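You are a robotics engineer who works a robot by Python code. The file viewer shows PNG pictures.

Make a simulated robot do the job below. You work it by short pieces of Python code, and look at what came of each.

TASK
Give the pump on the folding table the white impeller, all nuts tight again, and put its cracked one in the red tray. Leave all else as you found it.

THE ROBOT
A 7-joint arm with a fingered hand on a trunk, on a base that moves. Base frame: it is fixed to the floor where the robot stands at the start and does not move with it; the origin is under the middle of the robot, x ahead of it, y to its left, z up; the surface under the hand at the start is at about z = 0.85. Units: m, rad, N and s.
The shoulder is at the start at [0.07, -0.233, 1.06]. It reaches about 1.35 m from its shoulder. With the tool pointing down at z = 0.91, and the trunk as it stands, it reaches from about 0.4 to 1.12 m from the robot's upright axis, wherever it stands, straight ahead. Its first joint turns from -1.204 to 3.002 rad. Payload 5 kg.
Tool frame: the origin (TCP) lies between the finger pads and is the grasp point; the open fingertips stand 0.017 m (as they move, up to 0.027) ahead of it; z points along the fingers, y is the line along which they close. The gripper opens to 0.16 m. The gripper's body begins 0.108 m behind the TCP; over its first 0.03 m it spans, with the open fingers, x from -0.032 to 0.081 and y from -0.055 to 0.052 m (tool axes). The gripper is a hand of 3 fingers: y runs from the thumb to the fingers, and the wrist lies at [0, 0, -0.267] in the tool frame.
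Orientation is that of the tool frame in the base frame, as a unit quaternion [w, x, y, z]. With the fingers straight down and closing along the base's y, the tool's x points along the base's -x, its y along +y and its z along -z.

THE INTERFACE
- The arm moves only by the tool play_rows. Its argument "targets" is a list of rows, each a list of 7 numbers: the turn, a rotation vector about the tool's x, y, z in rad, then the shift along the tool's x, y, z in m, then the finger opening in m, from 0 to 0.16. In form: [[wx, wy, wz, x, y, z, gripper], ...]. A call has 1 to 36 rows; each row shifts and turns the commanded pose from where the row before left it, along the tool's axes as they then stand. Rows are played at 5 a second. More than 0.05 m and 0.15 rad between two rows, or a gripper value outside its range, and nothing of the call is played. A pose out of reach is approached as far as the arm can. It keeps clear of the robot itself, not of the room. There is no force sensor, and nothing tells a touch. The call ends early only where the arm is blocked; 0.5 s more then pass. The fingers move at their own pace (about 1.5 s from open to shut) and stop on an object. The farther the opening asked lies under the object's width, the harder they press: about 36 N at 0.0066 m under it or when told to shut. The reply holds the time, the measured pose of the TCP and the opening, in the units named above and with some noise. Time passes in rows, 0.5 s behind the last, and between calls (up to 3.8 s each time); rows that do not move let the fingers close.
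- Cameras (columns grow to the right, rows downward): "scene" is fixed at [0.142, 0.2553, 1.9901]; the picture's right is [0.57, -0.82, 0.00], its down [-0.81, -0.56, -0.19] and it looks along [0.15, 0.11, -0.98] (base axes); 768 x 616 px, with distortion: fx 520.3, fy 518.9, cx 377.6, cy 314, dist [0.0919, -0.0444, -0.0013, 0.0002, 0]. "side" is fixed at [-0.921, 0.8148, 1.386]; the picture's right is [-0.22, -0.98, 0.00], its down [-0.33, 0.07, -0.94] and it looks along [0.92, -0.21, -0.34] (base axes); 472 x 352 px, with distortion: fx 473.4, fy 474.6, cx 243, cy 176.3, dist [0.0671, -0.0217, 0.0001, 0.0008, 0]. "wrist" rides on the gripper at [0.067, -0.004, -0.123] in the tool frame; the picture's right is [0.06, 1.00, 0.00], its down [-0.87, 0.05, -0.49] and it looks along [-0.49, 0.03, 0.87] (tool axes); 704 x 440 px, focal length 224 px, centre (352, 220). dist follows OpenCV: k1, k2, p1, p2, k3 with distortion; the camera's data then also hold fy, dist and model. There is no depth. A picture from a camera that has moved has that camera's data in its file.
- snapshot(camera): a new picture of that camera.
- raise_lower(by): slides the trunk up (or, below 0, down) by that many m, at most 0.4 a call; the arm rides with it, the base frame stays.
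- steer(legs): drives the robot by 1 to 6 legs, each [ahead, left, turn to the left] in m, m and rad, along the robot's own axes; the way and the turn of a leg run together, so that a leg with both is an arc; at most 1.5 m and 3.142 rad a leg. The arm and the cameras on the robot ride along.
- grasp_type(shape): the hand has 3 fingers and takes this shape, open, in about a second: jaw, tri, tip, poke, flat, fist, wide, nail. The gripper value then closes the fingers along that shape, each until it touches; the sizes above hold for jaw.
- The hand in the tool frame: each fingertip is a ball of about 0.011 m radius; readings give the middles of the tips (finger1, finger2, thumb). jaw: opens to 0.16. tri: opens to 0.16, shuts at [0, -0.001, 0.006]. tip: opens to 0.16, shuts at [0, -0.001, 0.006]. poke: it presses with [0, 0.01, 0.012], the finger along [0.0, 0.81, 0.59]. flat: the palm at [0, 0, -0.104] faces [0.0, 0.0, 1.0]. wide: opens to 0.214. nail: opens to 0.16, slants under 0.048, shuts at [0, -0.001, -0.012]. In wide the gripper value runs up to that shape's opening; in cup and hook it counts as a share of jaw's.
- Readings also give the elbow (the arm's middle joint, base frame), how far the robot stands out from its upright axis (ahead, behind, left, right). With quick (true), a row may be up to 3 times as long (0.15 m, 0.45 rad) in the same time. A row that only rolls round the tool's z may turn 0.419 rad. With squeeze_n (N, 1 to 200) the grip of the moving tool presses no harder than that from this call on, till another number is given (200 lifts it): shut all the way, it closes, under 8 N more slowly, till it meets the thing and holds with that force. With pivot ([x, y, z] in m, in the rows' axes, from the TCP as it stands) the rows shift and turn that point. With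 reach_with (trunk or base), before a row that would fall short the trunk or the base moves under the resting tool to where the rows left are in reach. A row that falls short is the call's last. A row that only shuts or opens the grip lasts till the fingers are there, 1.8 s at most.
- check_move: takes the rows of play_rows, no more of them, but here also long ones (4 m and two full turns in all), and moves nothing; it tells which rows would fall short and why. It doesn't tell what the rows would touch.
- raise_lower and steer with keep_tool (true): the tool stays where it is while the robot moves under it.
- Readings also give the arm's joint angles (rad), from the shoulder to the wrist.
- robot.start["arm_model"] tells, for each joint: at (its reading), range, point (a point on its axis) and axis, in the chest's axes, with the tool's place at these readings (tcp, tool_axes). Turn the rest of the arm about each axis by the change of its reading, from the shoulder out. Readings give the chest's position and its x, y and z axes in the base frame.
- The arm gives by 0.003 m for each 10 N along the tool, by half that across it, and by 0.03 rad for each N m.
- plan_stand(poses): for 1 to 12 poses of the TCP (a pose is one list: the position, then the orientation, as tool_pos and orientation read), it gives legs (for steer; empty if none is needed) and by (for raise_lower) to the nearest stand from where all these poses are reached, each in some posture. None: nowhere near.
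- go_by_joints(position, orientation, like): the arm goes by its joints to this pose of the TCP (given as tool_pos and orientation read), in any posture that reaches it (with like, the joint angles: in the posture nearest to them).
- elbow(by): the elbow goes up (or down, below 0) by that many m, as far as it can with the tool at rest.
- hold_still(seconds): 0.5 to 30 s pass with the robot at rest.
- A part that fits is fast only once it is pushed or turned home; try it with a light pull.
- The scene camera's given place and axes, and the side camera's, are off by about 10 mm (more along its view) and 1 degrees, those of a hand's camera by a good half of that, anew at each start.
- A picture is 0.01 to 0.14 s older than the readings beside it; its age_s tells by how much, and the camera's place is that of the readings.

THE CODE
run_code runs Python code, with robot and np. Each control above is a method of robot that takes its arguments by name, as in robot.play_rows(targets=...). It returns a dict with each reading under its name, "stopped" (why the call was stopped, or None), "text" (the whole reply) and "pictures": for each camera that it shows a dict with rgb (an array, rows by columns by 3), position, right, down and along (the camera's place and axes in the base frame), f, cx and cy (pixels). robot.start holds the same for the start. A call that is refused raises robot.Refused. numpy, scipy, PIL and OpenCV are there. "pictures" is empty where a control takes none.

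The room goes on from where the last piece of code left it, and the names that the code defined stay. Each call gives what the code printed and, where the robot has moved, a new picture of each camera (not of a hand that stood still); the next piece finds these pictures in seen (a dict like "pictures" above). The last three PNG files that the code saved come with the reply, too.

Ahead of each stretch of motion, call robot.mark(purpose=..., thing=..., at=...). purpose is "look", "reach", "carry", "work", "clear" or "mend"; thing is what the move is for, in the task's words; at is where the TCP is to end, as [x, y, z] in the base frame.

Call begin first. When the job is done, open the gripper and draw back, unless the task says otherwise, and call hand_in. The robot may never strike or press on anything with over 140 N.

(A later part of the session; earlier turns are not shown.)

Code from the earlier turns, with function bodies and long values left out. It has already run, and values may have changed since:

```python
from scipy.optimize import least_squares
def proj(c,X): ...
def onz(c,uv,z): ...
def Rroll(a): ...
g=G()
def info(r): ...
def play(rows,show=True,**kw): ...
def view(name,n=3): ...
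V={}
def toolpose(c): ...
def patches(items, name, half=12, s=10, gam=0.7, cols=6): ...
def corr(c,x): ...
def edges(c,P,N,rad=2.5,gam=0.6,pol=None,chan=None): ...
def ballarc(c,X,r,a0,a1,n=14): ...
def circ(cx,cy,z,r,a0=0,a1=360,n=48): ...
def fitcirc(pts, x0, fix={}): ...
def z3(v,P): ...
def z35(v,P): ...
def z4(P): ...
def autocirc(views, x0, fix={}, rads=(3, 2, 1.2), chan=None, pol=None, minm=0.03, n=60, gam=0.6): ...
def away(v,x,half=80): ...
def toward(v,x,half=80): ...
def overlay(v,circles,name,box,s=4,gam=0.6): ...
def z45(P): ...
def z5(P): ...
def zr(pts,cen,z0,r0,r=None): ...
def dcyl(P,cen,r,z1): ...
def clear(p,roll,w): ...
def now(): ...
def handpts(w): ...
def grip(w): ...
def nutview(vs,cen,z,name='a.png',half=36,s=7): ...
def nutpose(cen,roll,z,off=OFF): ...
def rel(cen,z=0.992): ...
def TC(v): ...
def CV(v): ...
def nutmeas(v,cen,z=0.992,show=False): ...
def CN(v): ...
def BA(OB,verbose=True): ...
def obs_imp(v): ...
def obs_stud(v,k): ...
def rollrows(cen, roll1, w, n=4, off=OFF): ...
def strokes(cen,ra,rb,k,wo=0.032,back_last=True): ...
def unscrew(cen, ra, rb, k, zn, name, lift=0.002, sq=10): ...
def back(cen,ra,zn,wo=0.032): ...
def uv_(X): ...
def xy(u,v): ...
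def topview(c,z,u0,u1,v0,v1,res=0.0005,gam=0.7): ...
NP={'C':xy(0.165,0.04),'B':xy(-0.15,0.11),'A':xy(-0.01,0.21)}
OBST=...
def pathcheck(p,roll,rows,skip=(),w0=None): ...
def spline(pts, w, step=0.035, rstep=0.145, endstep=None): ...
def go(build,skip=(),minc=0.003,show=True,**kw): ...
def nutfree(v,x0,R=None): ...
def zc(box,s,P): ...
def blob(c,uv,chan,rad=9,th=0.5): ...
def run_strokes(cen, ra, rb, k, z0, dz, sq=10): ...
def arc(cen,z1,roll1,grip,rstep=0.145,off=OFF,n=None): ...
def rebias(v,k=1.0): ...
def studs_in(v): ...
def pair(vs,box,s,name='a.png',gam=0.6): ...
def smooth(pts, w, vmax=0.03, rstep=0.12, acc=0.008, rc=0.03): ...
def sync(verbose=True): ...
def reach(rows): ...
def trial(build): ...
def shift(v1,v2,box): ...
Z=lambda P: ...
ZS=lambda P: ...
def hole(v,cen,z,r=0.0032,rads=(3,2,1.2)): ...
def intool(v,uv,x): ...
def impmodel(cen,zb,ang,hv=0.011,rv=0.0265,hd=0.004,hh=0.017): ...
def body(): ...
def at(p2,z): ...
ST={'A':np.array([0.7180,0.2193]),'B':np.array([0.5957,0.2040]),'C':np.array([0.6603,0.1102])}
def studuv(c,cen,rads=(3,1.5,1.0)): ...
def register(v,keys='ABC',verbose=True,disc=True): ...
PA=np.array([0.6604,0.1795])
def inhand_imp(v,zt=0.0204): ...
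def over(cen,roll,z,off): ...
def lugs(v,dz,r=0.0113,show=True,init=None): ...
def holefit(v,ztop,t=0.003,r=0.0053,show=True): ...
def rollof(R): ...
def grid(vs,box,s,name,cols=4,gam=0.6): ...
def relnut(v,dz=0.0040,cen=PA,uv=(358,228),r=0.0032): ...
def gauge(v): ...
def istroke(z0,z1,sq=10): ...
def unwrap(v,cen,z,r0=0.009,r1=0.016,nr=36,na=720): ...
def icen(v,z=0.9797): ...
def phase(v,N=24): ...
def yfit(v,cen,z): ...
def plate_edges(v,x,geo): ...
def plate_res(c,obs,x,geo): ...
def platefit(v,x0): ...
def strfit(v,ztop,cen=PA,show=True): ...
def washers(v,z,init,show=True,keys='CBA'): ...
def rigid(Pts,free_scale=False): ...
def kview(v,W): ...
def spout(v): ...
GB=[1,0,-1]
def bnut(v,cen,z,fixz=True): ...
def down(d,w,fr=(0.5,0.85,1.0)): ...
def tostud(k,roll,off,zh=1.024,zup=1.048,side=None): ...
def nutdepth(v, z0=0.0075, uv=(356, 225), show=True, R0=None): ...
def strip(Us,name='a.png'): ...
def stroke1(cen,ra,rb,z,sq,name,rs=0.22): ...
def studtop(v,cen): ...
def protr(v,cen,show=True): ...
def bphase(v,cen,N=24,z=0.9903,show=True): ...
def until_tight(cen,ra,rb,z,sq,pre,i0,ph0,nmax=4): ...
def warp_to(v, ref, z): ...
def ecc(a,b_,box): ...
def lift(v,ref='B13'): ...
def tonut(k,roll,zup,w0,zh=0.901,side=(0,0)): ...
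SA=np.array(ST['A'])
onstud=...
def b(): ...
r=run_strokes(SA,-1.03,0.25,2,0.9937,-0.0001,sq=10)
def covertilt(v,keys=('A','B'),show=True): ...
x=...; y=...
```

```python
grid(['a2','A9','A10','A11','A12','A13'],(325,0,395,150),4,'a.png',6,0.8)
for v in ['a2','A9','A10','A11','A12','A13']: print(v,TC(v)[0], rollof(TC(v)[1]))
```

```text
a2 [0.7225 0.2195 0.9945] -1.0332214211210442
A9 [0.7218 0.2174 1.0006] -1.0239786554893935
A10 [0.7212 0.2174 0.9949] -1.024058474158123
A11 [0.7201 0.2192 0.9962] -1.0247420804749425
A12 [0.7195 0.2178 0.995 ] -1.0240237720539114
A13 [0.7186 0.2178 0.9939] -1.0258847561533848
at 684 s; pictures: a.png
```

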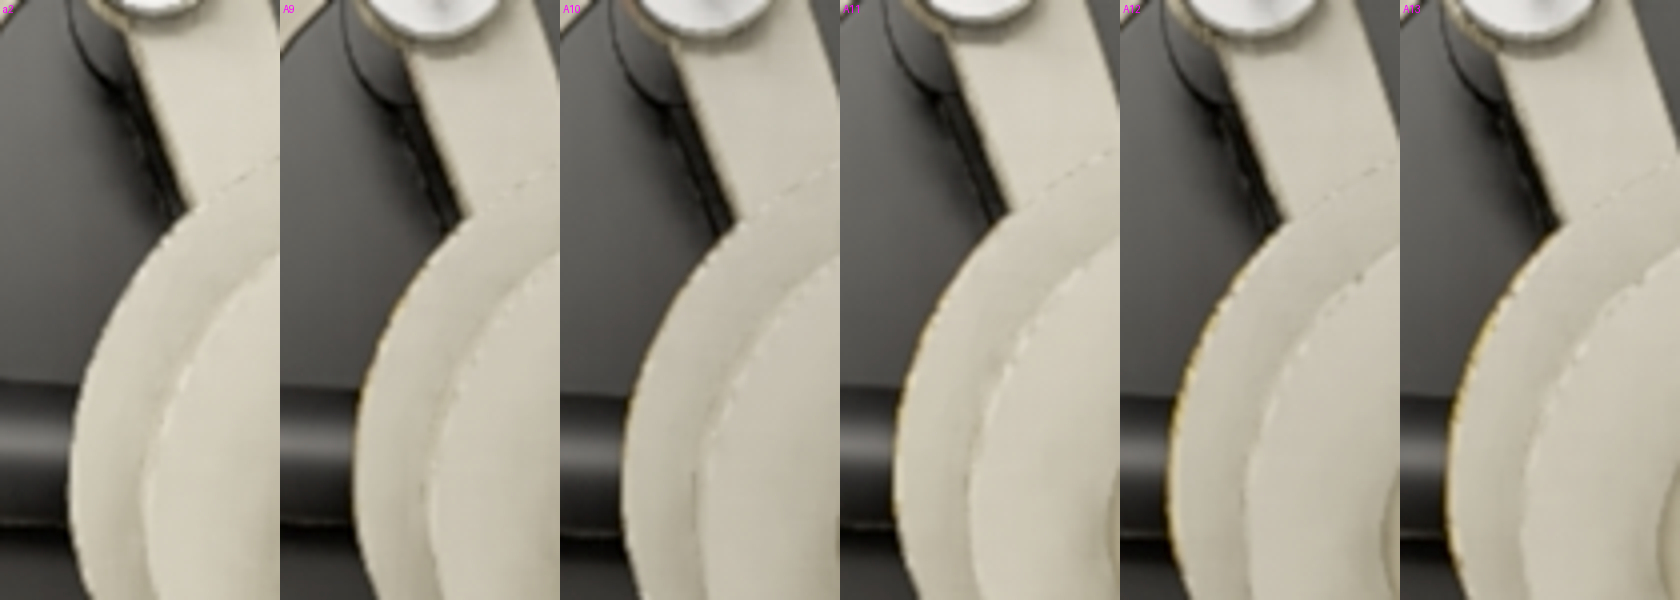

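```python
g.b[:2]=g.b[:2]+[-0.0007,0.0]
U,ph=stroke1(SA,-1.03,0.13,0.9933,9,'A14',rs=0.24)   # 1.16 rad: free follow = 1.125 -> +0.078 mod rib
print('moved',(ph-0.244)%0.2618)
d,x,y=covertilt('A14'); print(TC('A14')[0],g.p+g.b)
grid(['a2','A13','A14'],(320,175,395,255),7,'b.png',3,0.8)
```

```text
t 686.8 pos [0.7178, 0.2173, 0.9944] cmd [0.7192 0.2178 0.9847] roll 0.13 dR [ 0.006 -0.    -0.012] w 0.0148 stop None
  tips [[0.0151, 0.0138, 0.0043], [-0.0149, 0.0155, 0.0053], [0.0003, -0.0179, 0.0047]] q [2.285, -0.045, -1.957, 1.484, -1.211, 0.742, 1.67]
A14 roll -1.03 stud out mm 8.28 0.06 0.02 stud in tool [-1.   1.7  3.3]
A14 roll -1.03 phase world 0.249 tool 0.232 amp 7.5
moved 0.004560889542158997
A14 shift [-0.4  0.3 -0. ] spout [ 1.08 -1.32] 11.39 0.04 50 flange [-1.04  0.25] 43.7 0.49 45
[0.7192 0.2176 0.9938] [0.7196 0.2184 0.9933]
at 689 s; pictures: scene, wrist, side, b.png
```

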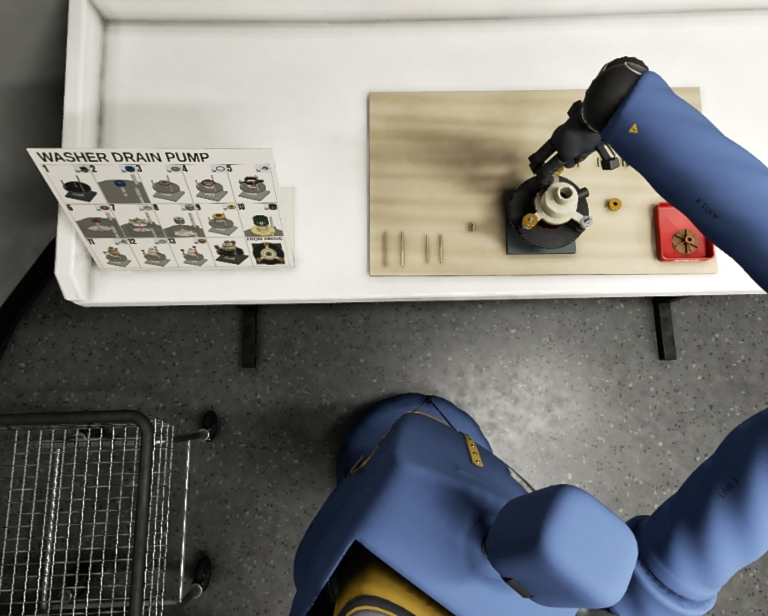

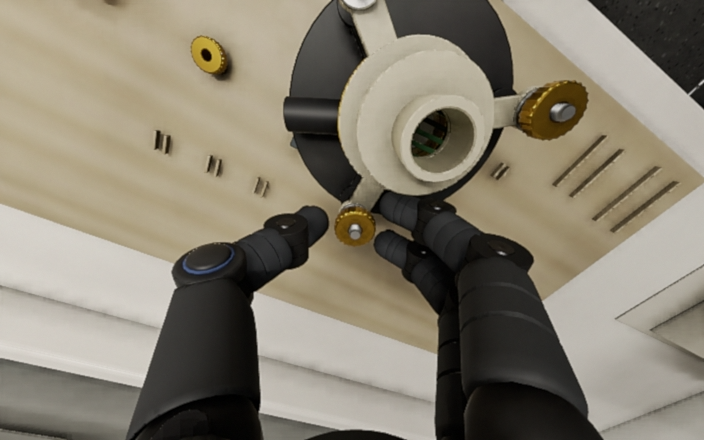

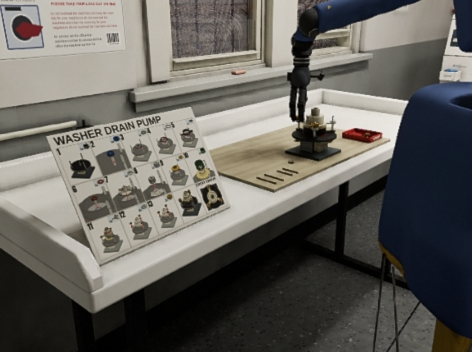

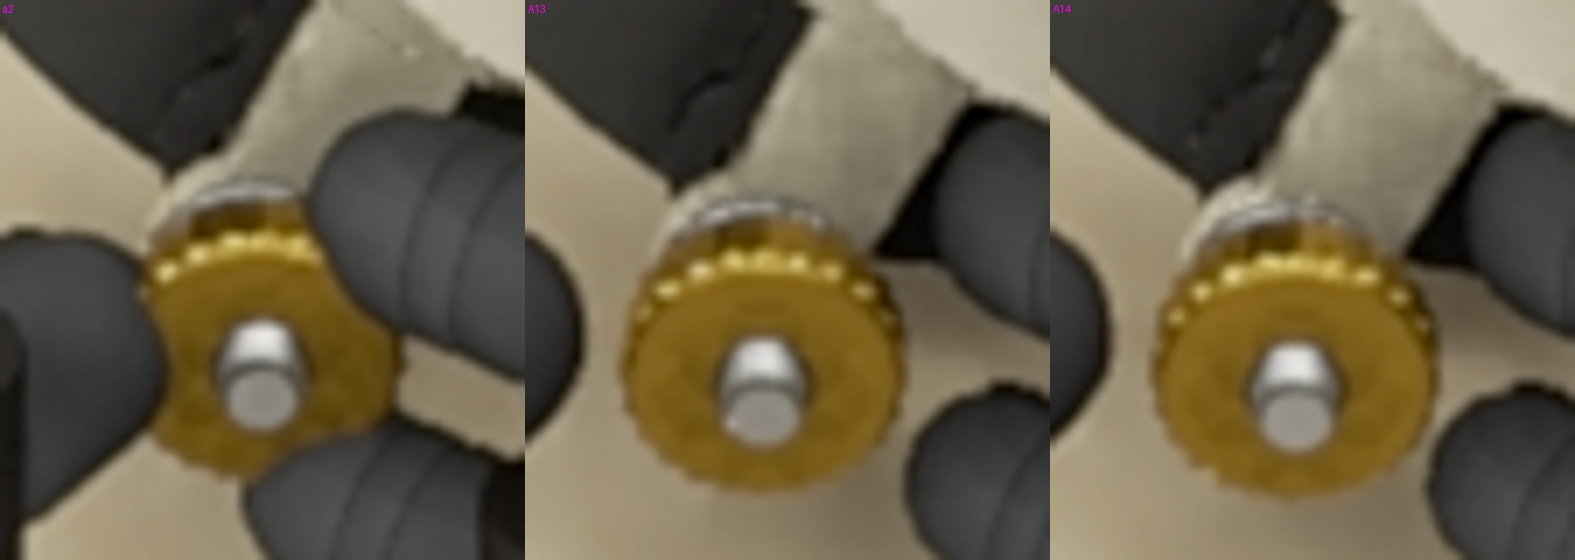

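```python
print(OBST.keys() if isinstance(OBST,dict) else OBST)
rows=trial(lambda: tonut('C',-2.17,1.03,0.032))
print(len(rows),pathcheck(g.p,g.roll,rows,('A','lugA','nA','nutC')))
print(robot.check_move(targets=rows)['text'][:600])
print(NP, g.b)
```

```text
dict_keys(['disc', 'A', 'B', 'C', 'hous', 'plate', 'dome', 'spout', 'flange', 'lugA', 'lugB', 'lugC', 'nutC', 'nB'])
14 (np.float64(-0.005), 'spout', 3)
every row is in reach
fingertips at the last pose, as now bent (base frame): [[0.773, 0.037, 0.896], [0.757, 0.062, 0.896], [0.81, 0.08, 0.897]]
{'C': array([0.7864, 0.0641]), 'B': array([0.7083, 0.3517]), 'A': array([0.8138, 0.3078])} [-0.0016 -0.0004  0.0086]
at 689 s; pictures: scene, wrist, side
```

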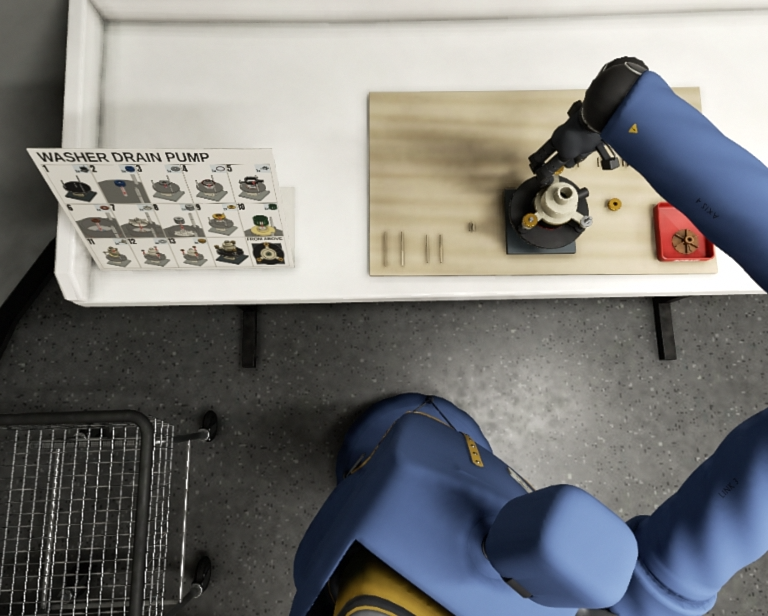

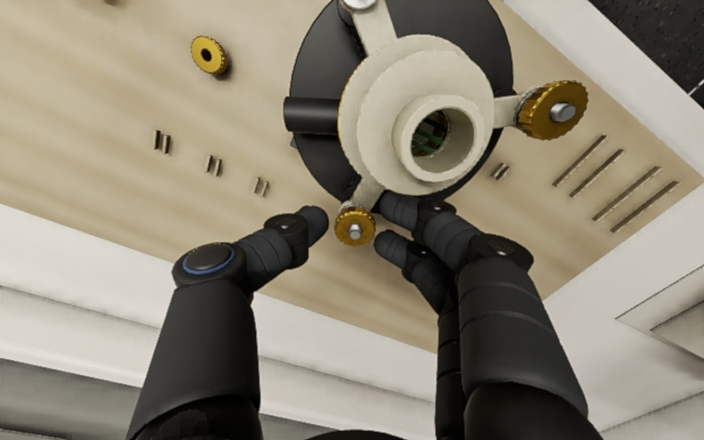

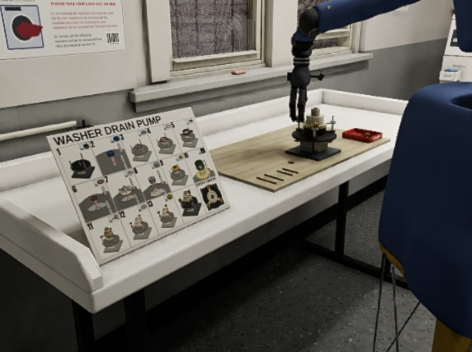

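```python
OBST['nA']=(SA,0.0138,0.9905); print(OBST['nB'])
for zup,side in [(1.04,(0.02,0.01)),(1.045,(0.03,0.015)),(1.05,(0.02,0.01)),(1.04,(0.035,0.02))]:
    rows=trial(lambda: tonut('C',-2.17,zup,0.032,side=np.array(side)))
    print(zup,side,len(rows),pathcheck(g.p,g.roll,rows,('nA','lugA','nutC')))
```

```text
(array([0.5955, 0.2039]), 0.0135, 0.9908)
1.04 (0.02, 0.01) 15 (np.float64(0.0044), 'flange', 0)
1.045 (0.03, 0.015) 15 (np.float64(0.0044), 'flange', 0)
1.05 (0.02, 0.01) 15 (np.float64(0.0044), 'flange', 0)
1.04 (0.035, 0.02) 15 (np.float64(0.0044), 'flange', 0)
at 689 s; pictures: none, as the robot has not moved
```

```python
robot.mark(purpose='reach',thing='third brass nut',at=[*NP['C'],0.881])
g.b=np.array([-0.0012,-0.0008,0.0086])
r=go(lambda: tonut('C',-2.17,1.045,0.032,side=np.array((0.025,0.012))),skip=('nA','lugA','nutC'),minc=0.002)
view('C0',4); print(TC('C0')[0],g.p+g.b); rebias('C0')
x,y,dt=bnut('C0',NP['C'],0.8725)
overlay('C0',[x,y],'a.png',(310,160,400,260),10,0.8)
```

```text
rows 15 clearance (np.float64(0.0043), 'flange', 0)
t 692.7 pos [0.7877, 0.0647, 0.9027] cmd [0.7893 0.066  0.8924] roll -2.17 dR [ 0.     0.    -0.007] w 0.0356 stop None
  tips [[0.0152, 0.0297, 0.006], [-0.0146, 0.0277, 0.0062], [0.0001, -0.0301, 0.005]] q [2.283, 0.099, -2.236, 1.611, -0.965, 0.682, -0.681]
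[0.7874 0.0649 0.9016] [0.7881 0.0652 0.901 ]
bias mm [-1.8 -1.1  9.2] tilt [-0.0008  0.0003 -0.0067]
C0 hole [0.785  0.064  0.8725 0.0045] 0.27 25 in tool [-0.7  2.5 29.1] | rim [0.7852 0.0636] 0.16 26 in tool [-0.2  2.5 29.1]
at 693 s; pictures: scene, wrist, side, a.png
```

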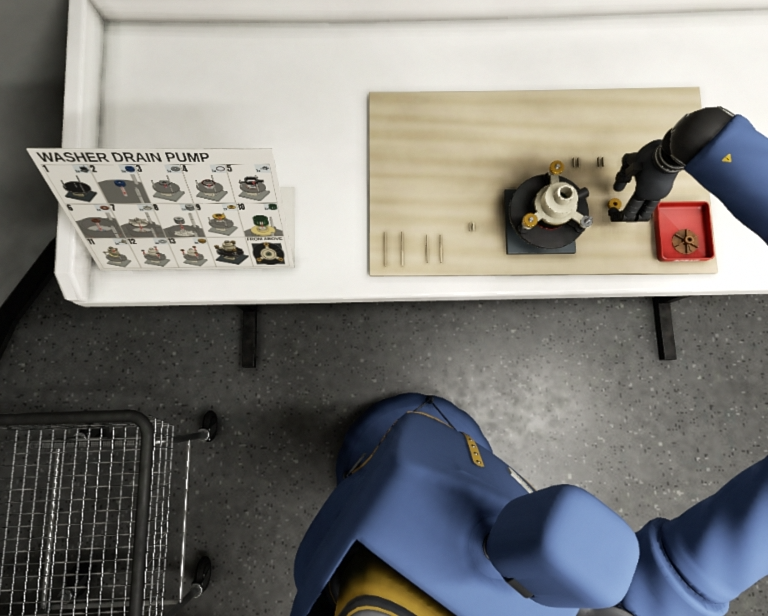

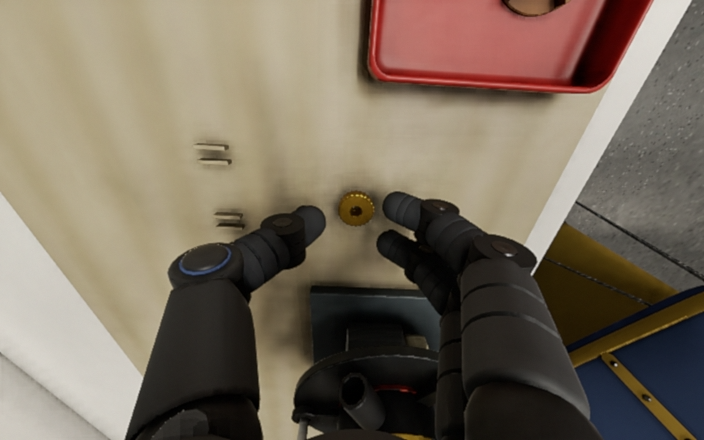

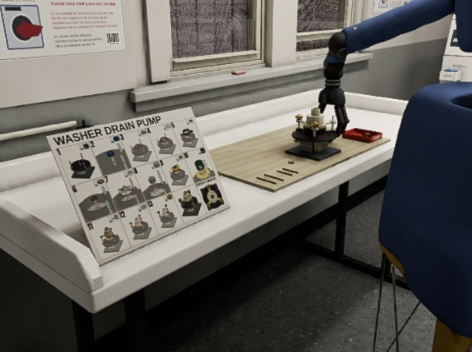

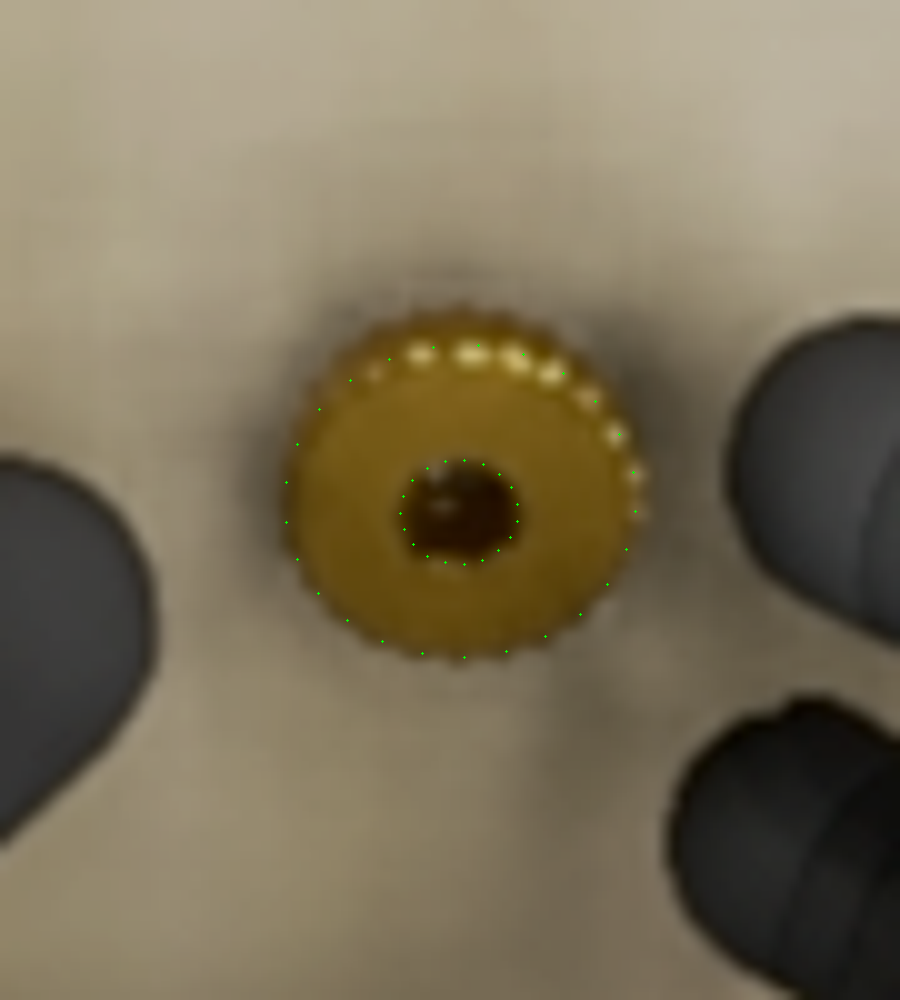

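```python
for v in ['A0','A1','A2']:
    try:
        print(v,TC(v)[0],V[v]['read']['fingertips']); bnut(v,NP['A'],0.8725)
    except Exception as e: print(v,e)
```

```text
A0 [0.8154 0.3042 0.9005] [[0.0151, 0.028, 0.0064], [-0.0149, 0.0284, 0.0076], [0.0, -0.0301, 0.0048]]
A0 hole [0.814  0.3089 0.8725 0.0043] 0.34 27 in tool [-2.2  4.4 28. ] | rim [0.8134 0.3087] 0.15 26 in tool [-1.7  4.6 28. ]
A1 [0.8161 0.3075 0.881 ] [[0.0151, 0.028, 0.0064], [-0.0149, 0.0284, 0.0076], [0.0, -0.0301, 0.0048]]
A1 hole [0.8136 0.3102 0.8725 0.0045] 0.38 28 in tool [-0.1  3.7  8.5] | rim [0.8132 0.3097] 0.13 26 in tool [0.6 3.6 8.5]
A2 [0.816  0.3076 0.881 ] [[0.0148, 0.0207, 0.0059], [-0.0148, 0.0185, 0.0059], [0.0001, -0.0185, 0.0047]]
A2 hole [0.8139 0.31   0.8725 0.0042] 0.3 25 in tool [-0.1  3.2  8.5] | rim [0.813 0.31 ] 0.41 25 in tool [0.6 3.8 8.5]
at 693 s; pictures: none, as the robot has not moved
```

```python
r=play(down([-0.0005,-0.0005,0.0205],0.036,(0.45,0.8,0.95,1.0)))
view('C1',4); print(TC('C1')[0],g.p+g.b)
x,y,dt=bnut('C1',NP['C'],0.8725); nutdepth('A1',0.0085); nutdepth('C1',0.0085)
grid(['A1','C1'],(310,180,410,260),7,'a.png',2,0.8)
```

```text
t 693.9 pos [0.7873, 0.0655, 0.8807] cmd [0.7894 0.0667 0.8719] roll -2.17 dR [ 0.001  0.002 -0.007] w 0.0356 stop None
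  tips [[0.0152, 0.0297, 0.006], [-0.0146, 0.0277, 0.0062], [0.0001, -0.0301, 0.005]] q [2.258, 0.099, -2.236, 1.621, -0.956, 0.651, -0.67]
[0.7878 0.0655 0.8809] [0.7876 0.0656 0.8811]
C1 hole [0.7853 0.0645 0.8725 0.0043] 0.37 27 in tool [-0.5  2.7  8.4] | rim [0.7854 0.0642] 0.27 26 in tool [-0.3  2.7  8.4]
A1 TCP z 0.881 uv [358.08 224.54] r hole 4.54 r far,near [12.64 13.59] mean 13.11
C1 TCP z 0.8809 uv [356.53 225.09] r hole 4.34 r far,near [12.99 13.61] mean 13.3
at 694 s; pictures: scene, wrist, side, a.png
```

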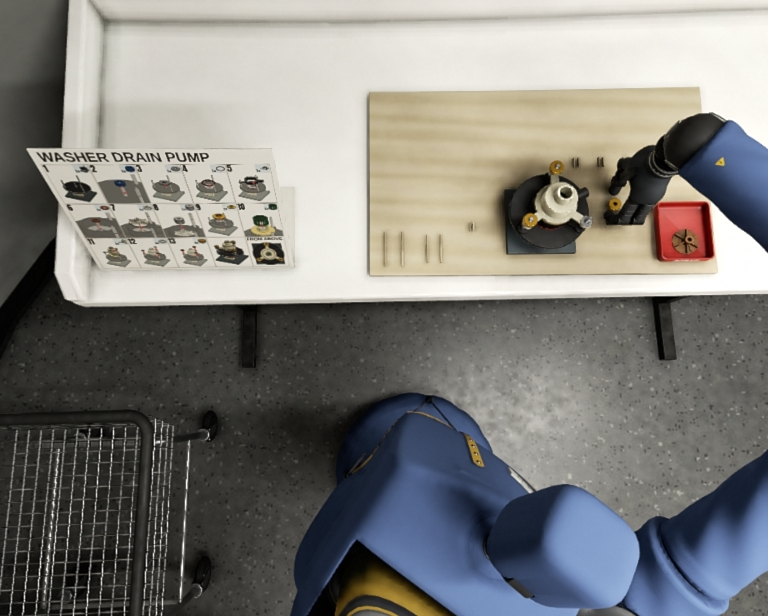

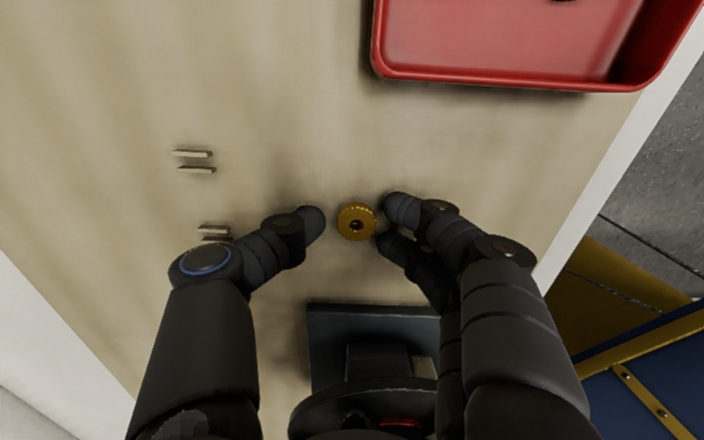

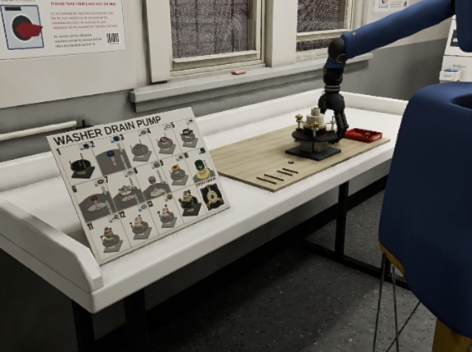

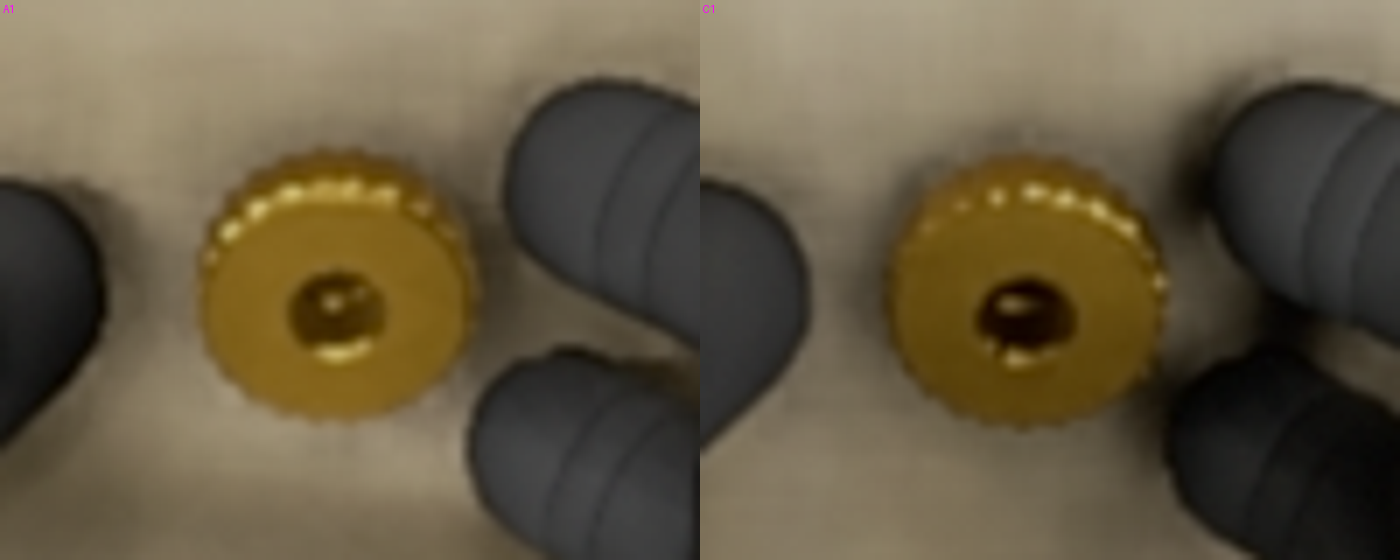

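```python
r=play(grip(0.0),squeeze_n=11)
view('C2',4); nutdepth('C2',0.0084)
robot.mark(purpose='carry',thing='third brass nut',at=[*ST['C'],1.0013])
r=play(down([0,0,-0.018],0.0,(0.2,0.55,1.0)))
view('C3',4); nutdepth('C3',0.0084); nutdepth('A3',0.0084)
grid(['C2','C3','A3'],(315,185,400,260),6,'a.png',3,0.8)
```

```text
t 694.6 pos [0.7873, 0.0655, 0.8815] cmd [0.7894 0.0667 0.8719] roll -2.17 dR [ 0.     0.    -0.007] w 0.021 stop None
  tips [[0.0146, 0.0221, 0.0055], [-0.0145, 0.0201, 0.008], [-0.0007, -0.0221, 0.0041]] q [2.258, 0.099, -2.238, 1.62, -0.955, 0.651, -0.67]
C2 TCP z 0.8814 uv [356.57 225.37] r hole 4.39 r far,near [12.93 13.58] mean 13.25
t 695.7 pos [0.7864, 0.0648, 0.9002] cmd [0.7894 0.0667 0.8899] roll -2.17 dR [ 0.     0.    -0.009] w 0.018 stop None
  tips [[0.0152, 0.0205, 0.006], [-0.0153, 0.0193, 0.007], [-0.0004, -0.0199, 0.0045]] q [2.278, 0.101, -2.231, 1.611, -0.97, 0.675, -0.682]
C3 TCP z 0.9002 uv [357.71 225.2 ] r hole 4.51 r far,near [12.94 13.63] mean 13.28
A3 TCP z 0.8947 uv [357.05 224.93] r hole 3.99 r far,near [12.5  13.94] mean 13.22
at 696 s; pictures: scene, wrist, side, a.png
```

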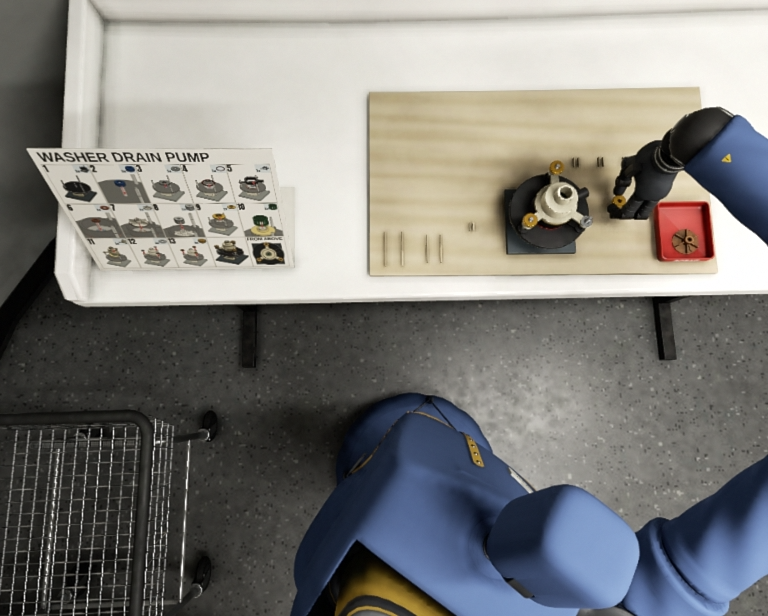

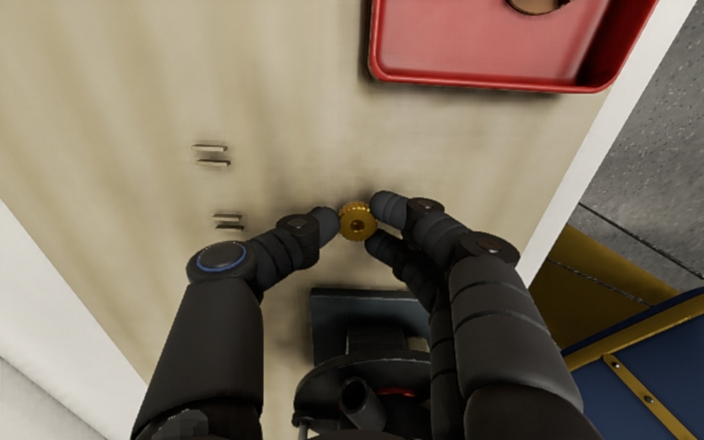

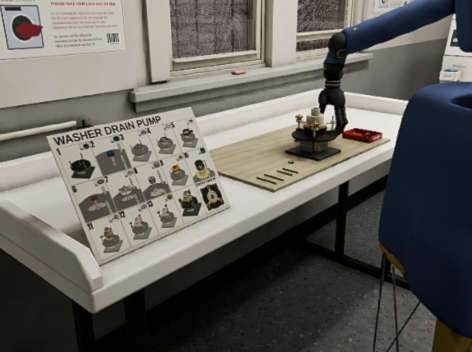

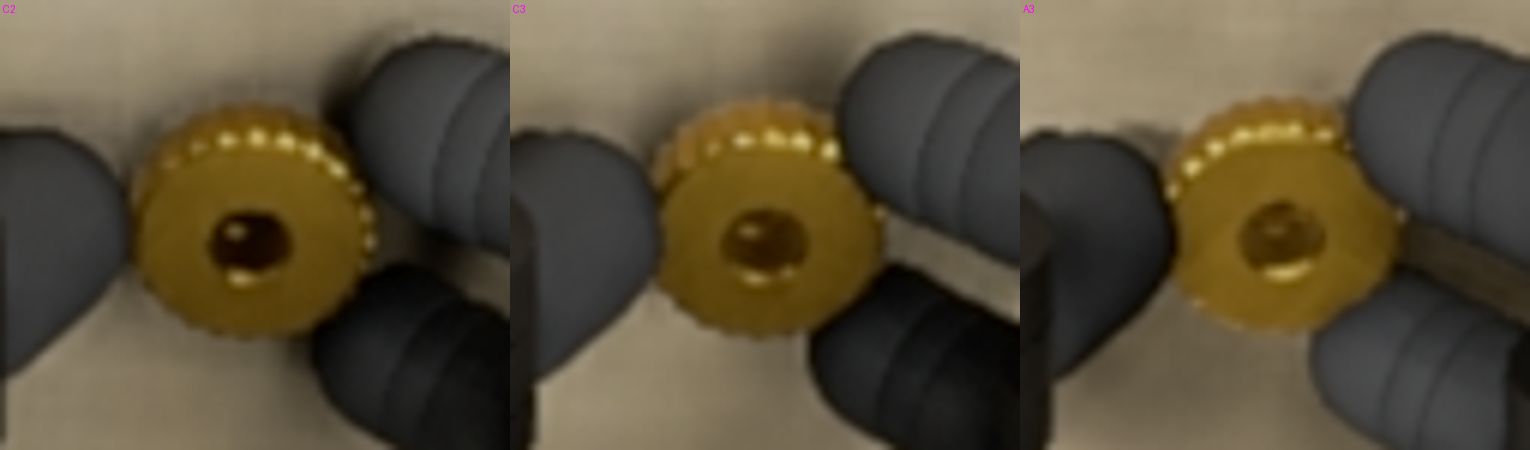

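```python
p,R=TC('C3'); c=CV('C3')
x,y,dt=bnut('C3',onz(c,(357.7,225.2),p[2]-0.0084)[:2],p[2]-0.0084)
for v in ['A5','A7','A8','A9']:
    p,R=TC(v); V[v].pop('shift',None); bnut(v,onz(CV(v),(358,224.5),p[2]-0.0083)[:2],p[2]-0.0083)
rebias('C3',0.5)
rows=trial(lambda: tostud('C',-2.44,(-0.0003,0.0033),zh=1.0245,zup=1.042))
print(len(rows),pathcheck(g.p,g.roll,rows,('nutC',)))
print(robot.check_move(targets=rows)['text'][:400])
print([k for k in V if k[0]=='c'])
for v in ['c0','c2','c3']:
    try: print(TC(v)[0]); protr(v,ST['C'])
    except Exception as e: print(v,e)
```

```text
C3 hole [0.784  0.0631 0.8918 0.0045] 0.32 27 in tool [-0.6  3.5  8.4] | rim [0.7838 0.0628] 0.45 26 in tool [-0.5  3.8  8.4]
A5 hole [0.7178 0.2188 1.0116 0.0045] 0.41 25 in tool [0.1 3.7 8.3] | rim [0.7175 0.2183] 0.28 25 in tool [0.6 3.7 8.3]
A7 hole [0.7196 0.2191 1.007  0.0046] 0.27 28 in tool [0.3 3.6 8.3] | rim [0.7195 0.2193] 0.3 26 in tool [0.1 3.8 8.3]
A8 hole [0.7194 0.2187 1.0013 0.0046] 0.27 28 in tool [0.4 3.7 8.3] | rim [0.7193 0.2188] 0.29 26 in tool [0.4 3.8 8.3]
A9 hole [0.7195 0.2215 0.9923 0.0046] 0.34 20 in tool [-2.4  4.1  8.3] | rim [0.7183 0.2194] 0.39 24 in tool [0.1 4.1 8.3]
bias mm [-2.  -1.6  9.8] tilt [-0.0004  0.0005 -0.0084]
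13 (np.float64(0.0148), 'dome', 12)
every row is in reach
fingertips at the last pose, as now bent (base frame): [[0.661, 0.089, 1.018], [0.638, 0.108, 1.017], [0.675, 0.129, 1.019]]
['c0', 'c1', 'c2', 'c3', 'c4', 'c5', 'c6', 'c7', 'c8', 'c9', 'c10', 'c11', 'c12', 'c13', 'c14', 'c15', 'c16', 'c17']
[0.6625 0.1115 0.9947]
c0 roll -1.11 stud out mm 8.36 0.08 0.08 stud in tool [2.3 0.2 4.2]
[0.6611 0.1148 0.9953]
c2 roll -2.42 stud out mm 7.56 0.1 0.32 stud in tool [2.6 4.1 4.8]
[0.661  0.1135 0.9956]
c3 roll -2.42 stud out mm 7.25 0.08 0.39 stud in tool [2.4 3.2 5.1]
at 696 s; pictures: scene, wrist, side
```

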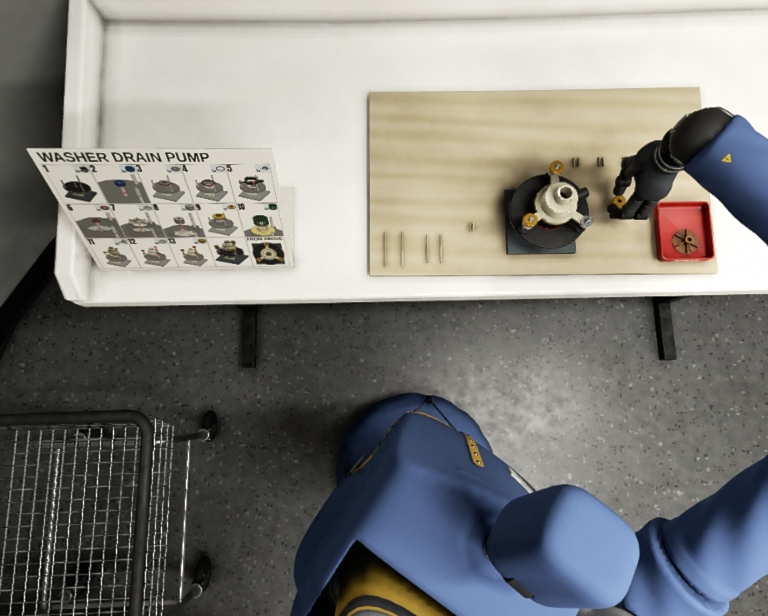

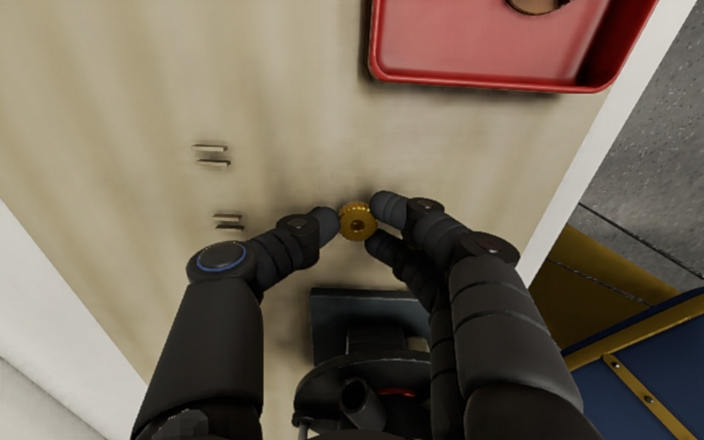

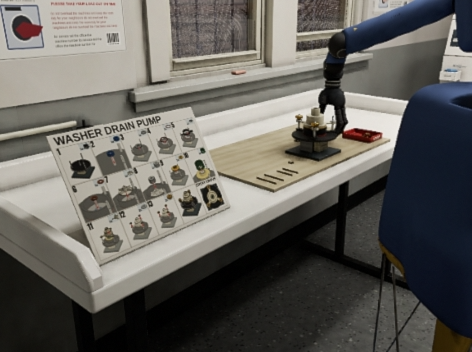

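```python
r=go(lambda: tostud('C',-2.44,(-0.0004,0.0036),zh=1.041,zup=1.043),skip=('nutC',),minc=0.004)
view('C4',4); print(TC('C4')[0],g.p+g.b); rebias('C4')
onstud('C4','C',0.0084,uv=(357.7,225.2))
```

```text
rows 13 clearance (np.float64(0.0261), 'spout', 12)
t 698.6 pos [0.664, 0.1148, 1.0402] cmd [0.6649 0.1143 1.0312] roll -2.44 dR [ 0.007  0.002 -0.007] w 0.0186 stop None
  tips [[0.0152, 0.0205, 0.006], [-0.0147, 0.0191, 0.0059], [0.0003, -0.0197, 0.0041]] q [2.501, 0.108, -2.089, 1.758, -0.99, 0.834, -0.778]
[0.6634 0.1145 1.0406] [0.6629 0.1127 1.041 ]
bias mm [-1.5  0.2  9.3] tilt [ 0.0055  0.0016 -0.0073]
C4 TCP [0.6634 0.1145 1.0406] hole uv [357.39 225.45] off stud, tool mm [-1.27 -2.03]
at 699 s; pictures: scene, wrist, side, a.png
```

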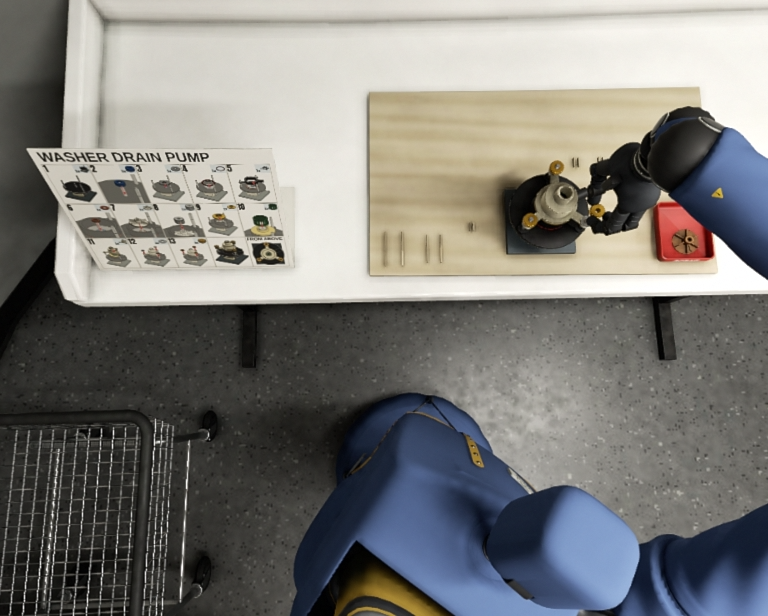

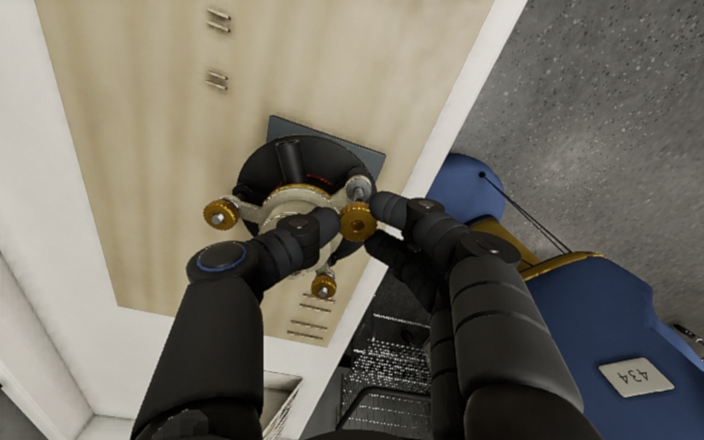

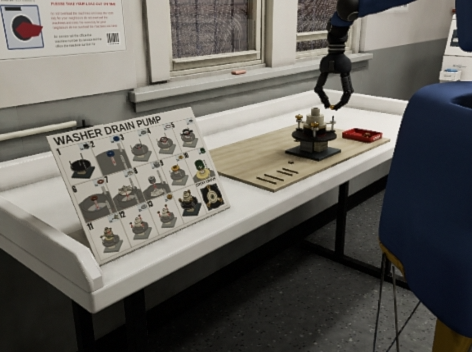

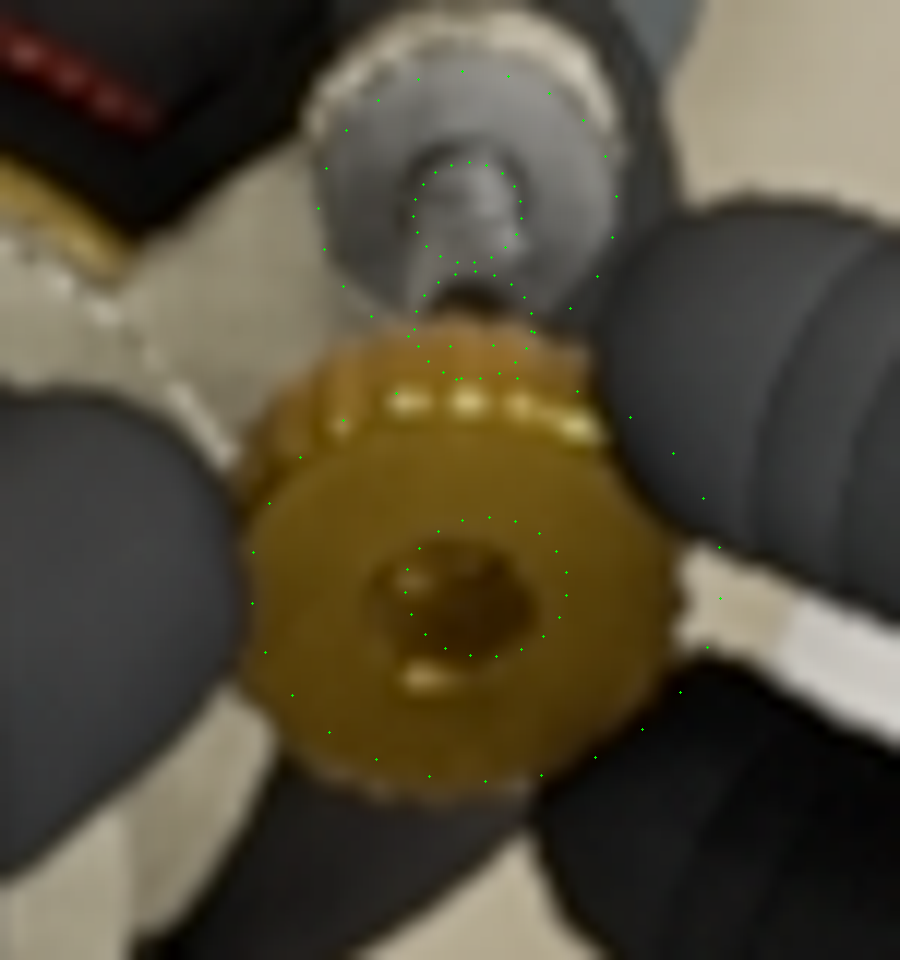

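```python
register('C4','AB'); onstud('C4','C',0.0084,uv=(357.5,225.3))
def nuttilt(v,dz=0.0084):
    c=CV(v); p,R=TC(v); p=p+V[v].get('shift',0); z=p[2]-dz
    X=onz(c,(357.5,225),z); a=np.degrees(np.arctan2(X[1]-c['position'][1],X[0]-c['position'][0]))
    h,e,n=autocirc([(c,0,360)],[*X,0.0045],fix={2:z,3:0.0045},pol=1,n=28,minm=0.02)
    f,e2,n2=autocirc([(c,a-30,a+50)],[*h[:2],z,0.0132],fix={2:z,3:0.0132},chan=GB,pol=-1,n=160,rads=(2,1.5,1.2))
    nr,e3,n3=autocirc([(c,a+180-60,a+180+25)],[*h[:2],z-0.007,0.0135],fix={2:z-0.007,3:0.0135},chan=GB,pol=-1,n=160,rads=(2,1.5,1.2))
    nr2,e4,n4=autocirc([(c,a+180-25,a+180+60)],[*h[:2],z-0.007,0.0135],fix={2:z-0.007,3:0.0135},chan=GB,pol=-1,n=160,rads=(2,1.5,1.2))
    t=lambda x:(R.T@(x[:3]-p)*1000)[:2].round(2)
    print(v,'hole',t(h),'far',t(f),e2,'near',t(nr),e3,t(nr2),e4)
for v in ['C1','C2','C3','C4','A2','A3','A4','A5','A6','A7']: nuttilt(v)
grid(['C2','C3','C4','A4'],(330,195,385,250),8,'b.png',4,0.7)
```

```text
C4 shift [-1.79  0.77 -0.82] ['A', 'B'] 70 res [  0.3   0.   -0.3 -11.7   2.9  -1.9]
C4 TCP [0.6616 0.1153 1.0397] hole uv [357.39 225.46] off stud, tool mm [-3.14 -1.45]
C1 hole [-0.61  2.75] far [-0.25  3.18] 0.24 near [-0.46  2.15] 0.26 [-0.37  2.74] 0.13
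C2 hole [-0.84  2.73] far [-0.71  4.06] 0.39 near [-0.64  2.56] 0.24 [-0.6  2.8] 0.13
C3 hole [-0.54  3.44] far [-0.39  4.62] 0.31 near [-0.63  2.64] 0.35 [-0.45  3.33] 0.16
C4 hole [-0.7   3.33] far [-0.53  4.4 ] 0.42 near [-0.54  2.97] 0.28 [-0.51  3.39] 0.17
A2 hole [0.11 3.84] far [0.57 3.63] 0.23 near [-0.12  2.68] 0.38 [0.25 4.12] 0.16
A3 hole [0.09 3.73] far [0.51 4.  ] 0.25 near [0.19 3.58] 0.31 [0.28 4.03] 0.16
A4 hole [-0.11  3.74] far [0.48 3.27] 0.29 near [-1.13  4.22] 0.33 [-1.16  3.18] 0.34
A5 hole [-0.16  3.82] far [0.48 3.58] 0.26 near [-1.12  4.22] 0.17 [-1.21  3.26] 0.26
A6 hole [-0.03  3.73] far [-0.59  3.89] 0.3 near [-1.04  3.59] 0.35 [-1.07  3.49] 0.31
A7 hole [0.24 3.58] far [-0.09  3.7 ] 0.29 near [-0.72  3.14] 0.41 [-0.85  3.26] 0.34
at 699 s; pictures: a.png, b.png
```

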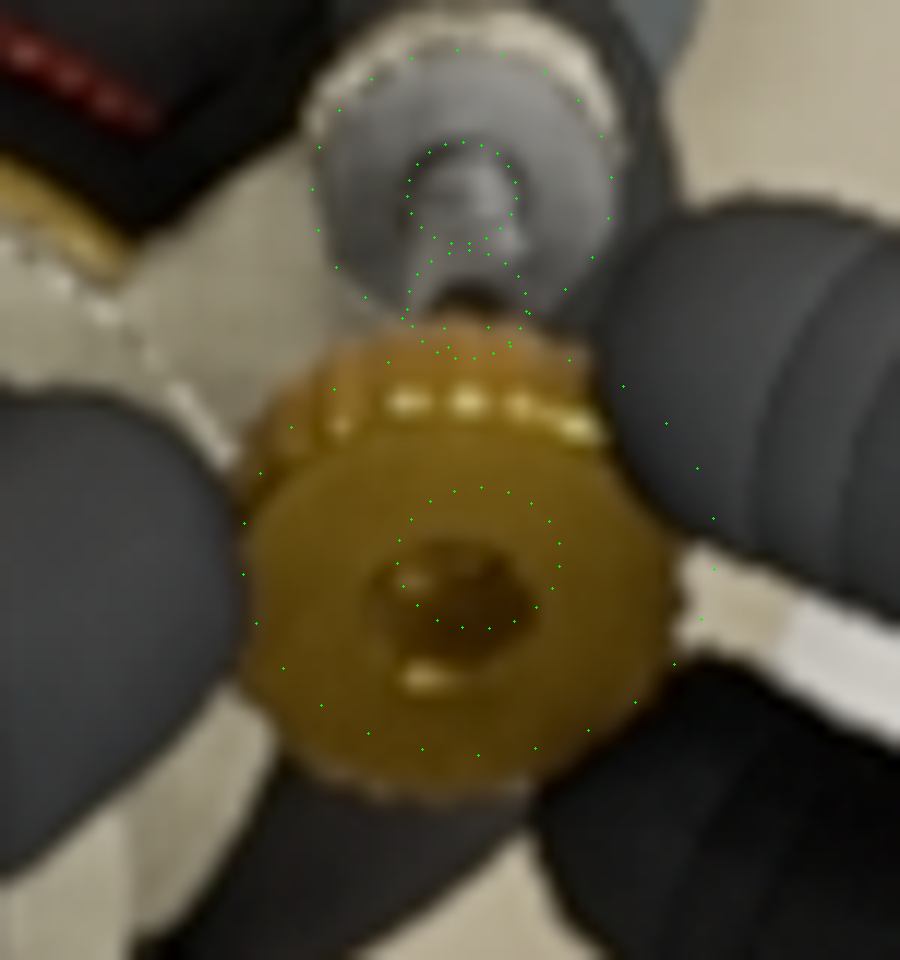

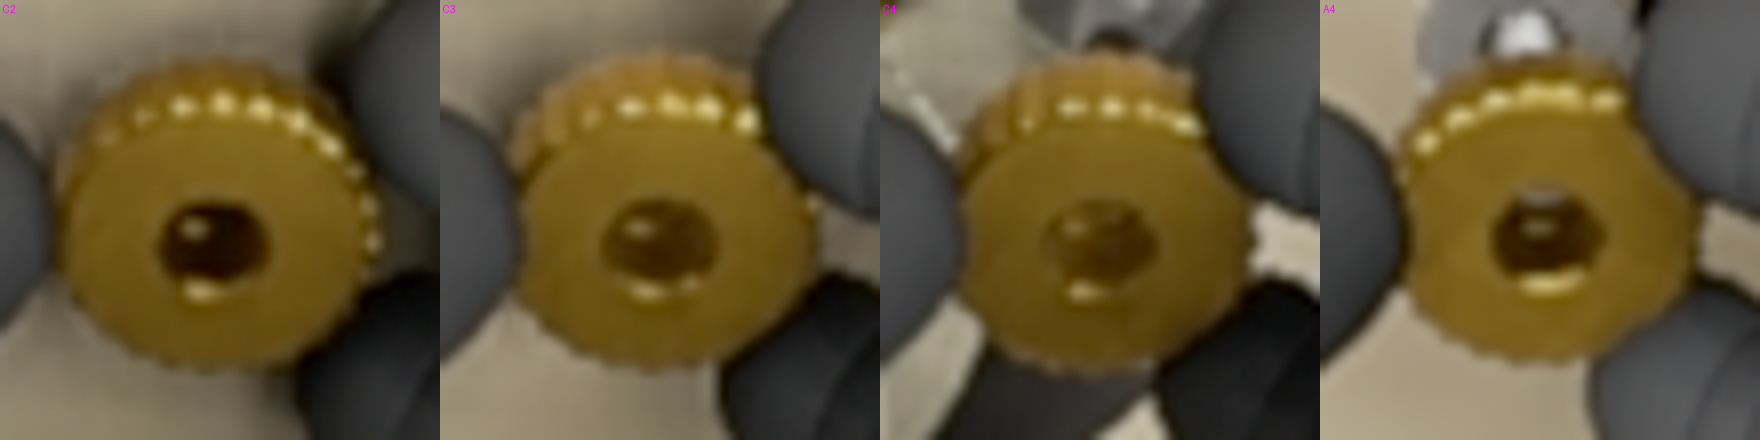

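```python
for v in [k for k in V if k[0]=='c']: print(v,TC(v)[0].round(4),round(rollof(TC(v)[1]),2))
V['C4'].pop('shift',None)
c=CV('C4')
for k in 'AB':
    print(k,proj(c,[*ST[k],0.9972]))
    try: print(studuv(c,ST[k]))
    except Exception as e: print(e)
overlay('C4',[[*ST['A'],0.9975,0.0035],[*ST['B'],0.9975,0.0035],[*ST['C'],0.9975,0.0035],[*ST['A'],0.9895,0.0133],[*ST['B'],0.9895,0.0133]],'a.png',(195,165,385,310),7,0.8)
```

```text
c0 [0.6625 0.1115 0.9947] -1.11
c1 [0.6621 0.1122 0.9948] -1.11
c2 [0.6611 0.1148 0.9953] -2.42
c3 [0.661  0.1135 0.9956] -2.42
c4 [0.662  0.1086 0.9961] -1.15
c5 [0.6615 0.1072 0.9935] -1.15
c6 [0.6661 0.1098 0.9938] -2.42
c7 [0.6619 0.1095 0.9929] -1.15
c8 [0.6619 0.1092 0.9929] -1.15
c9 [0.6629 0.1095 0.993 ] -2.44
c10 [0.6627 0.109  0.9921] -1.14
c11 [0.6637 0.1109 0.996 ] -2.45
c12 [0.6626 0.1115 0.9964] -2.44
c13 [0.6616 0.111  1.0005] -2.45
c14 [0.6624 0.1109 1.0272] -2.44
c15 [0.7892 0.0649 0.8872] -2.17
c16 [0.7883 0.0659 0.88  ] -2.17
c17 [0.7879 0.065  0.8798] -2.17
A [[217.3533 222.2591]]
(array([215.5682, 220.8244]), np.float64(0.25), 24)
B [[323.6294 294.9921]]
(array([323.0679, 297.2617]), np.float64(0.23), 19)
at 699 s; pictures: a.png
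```

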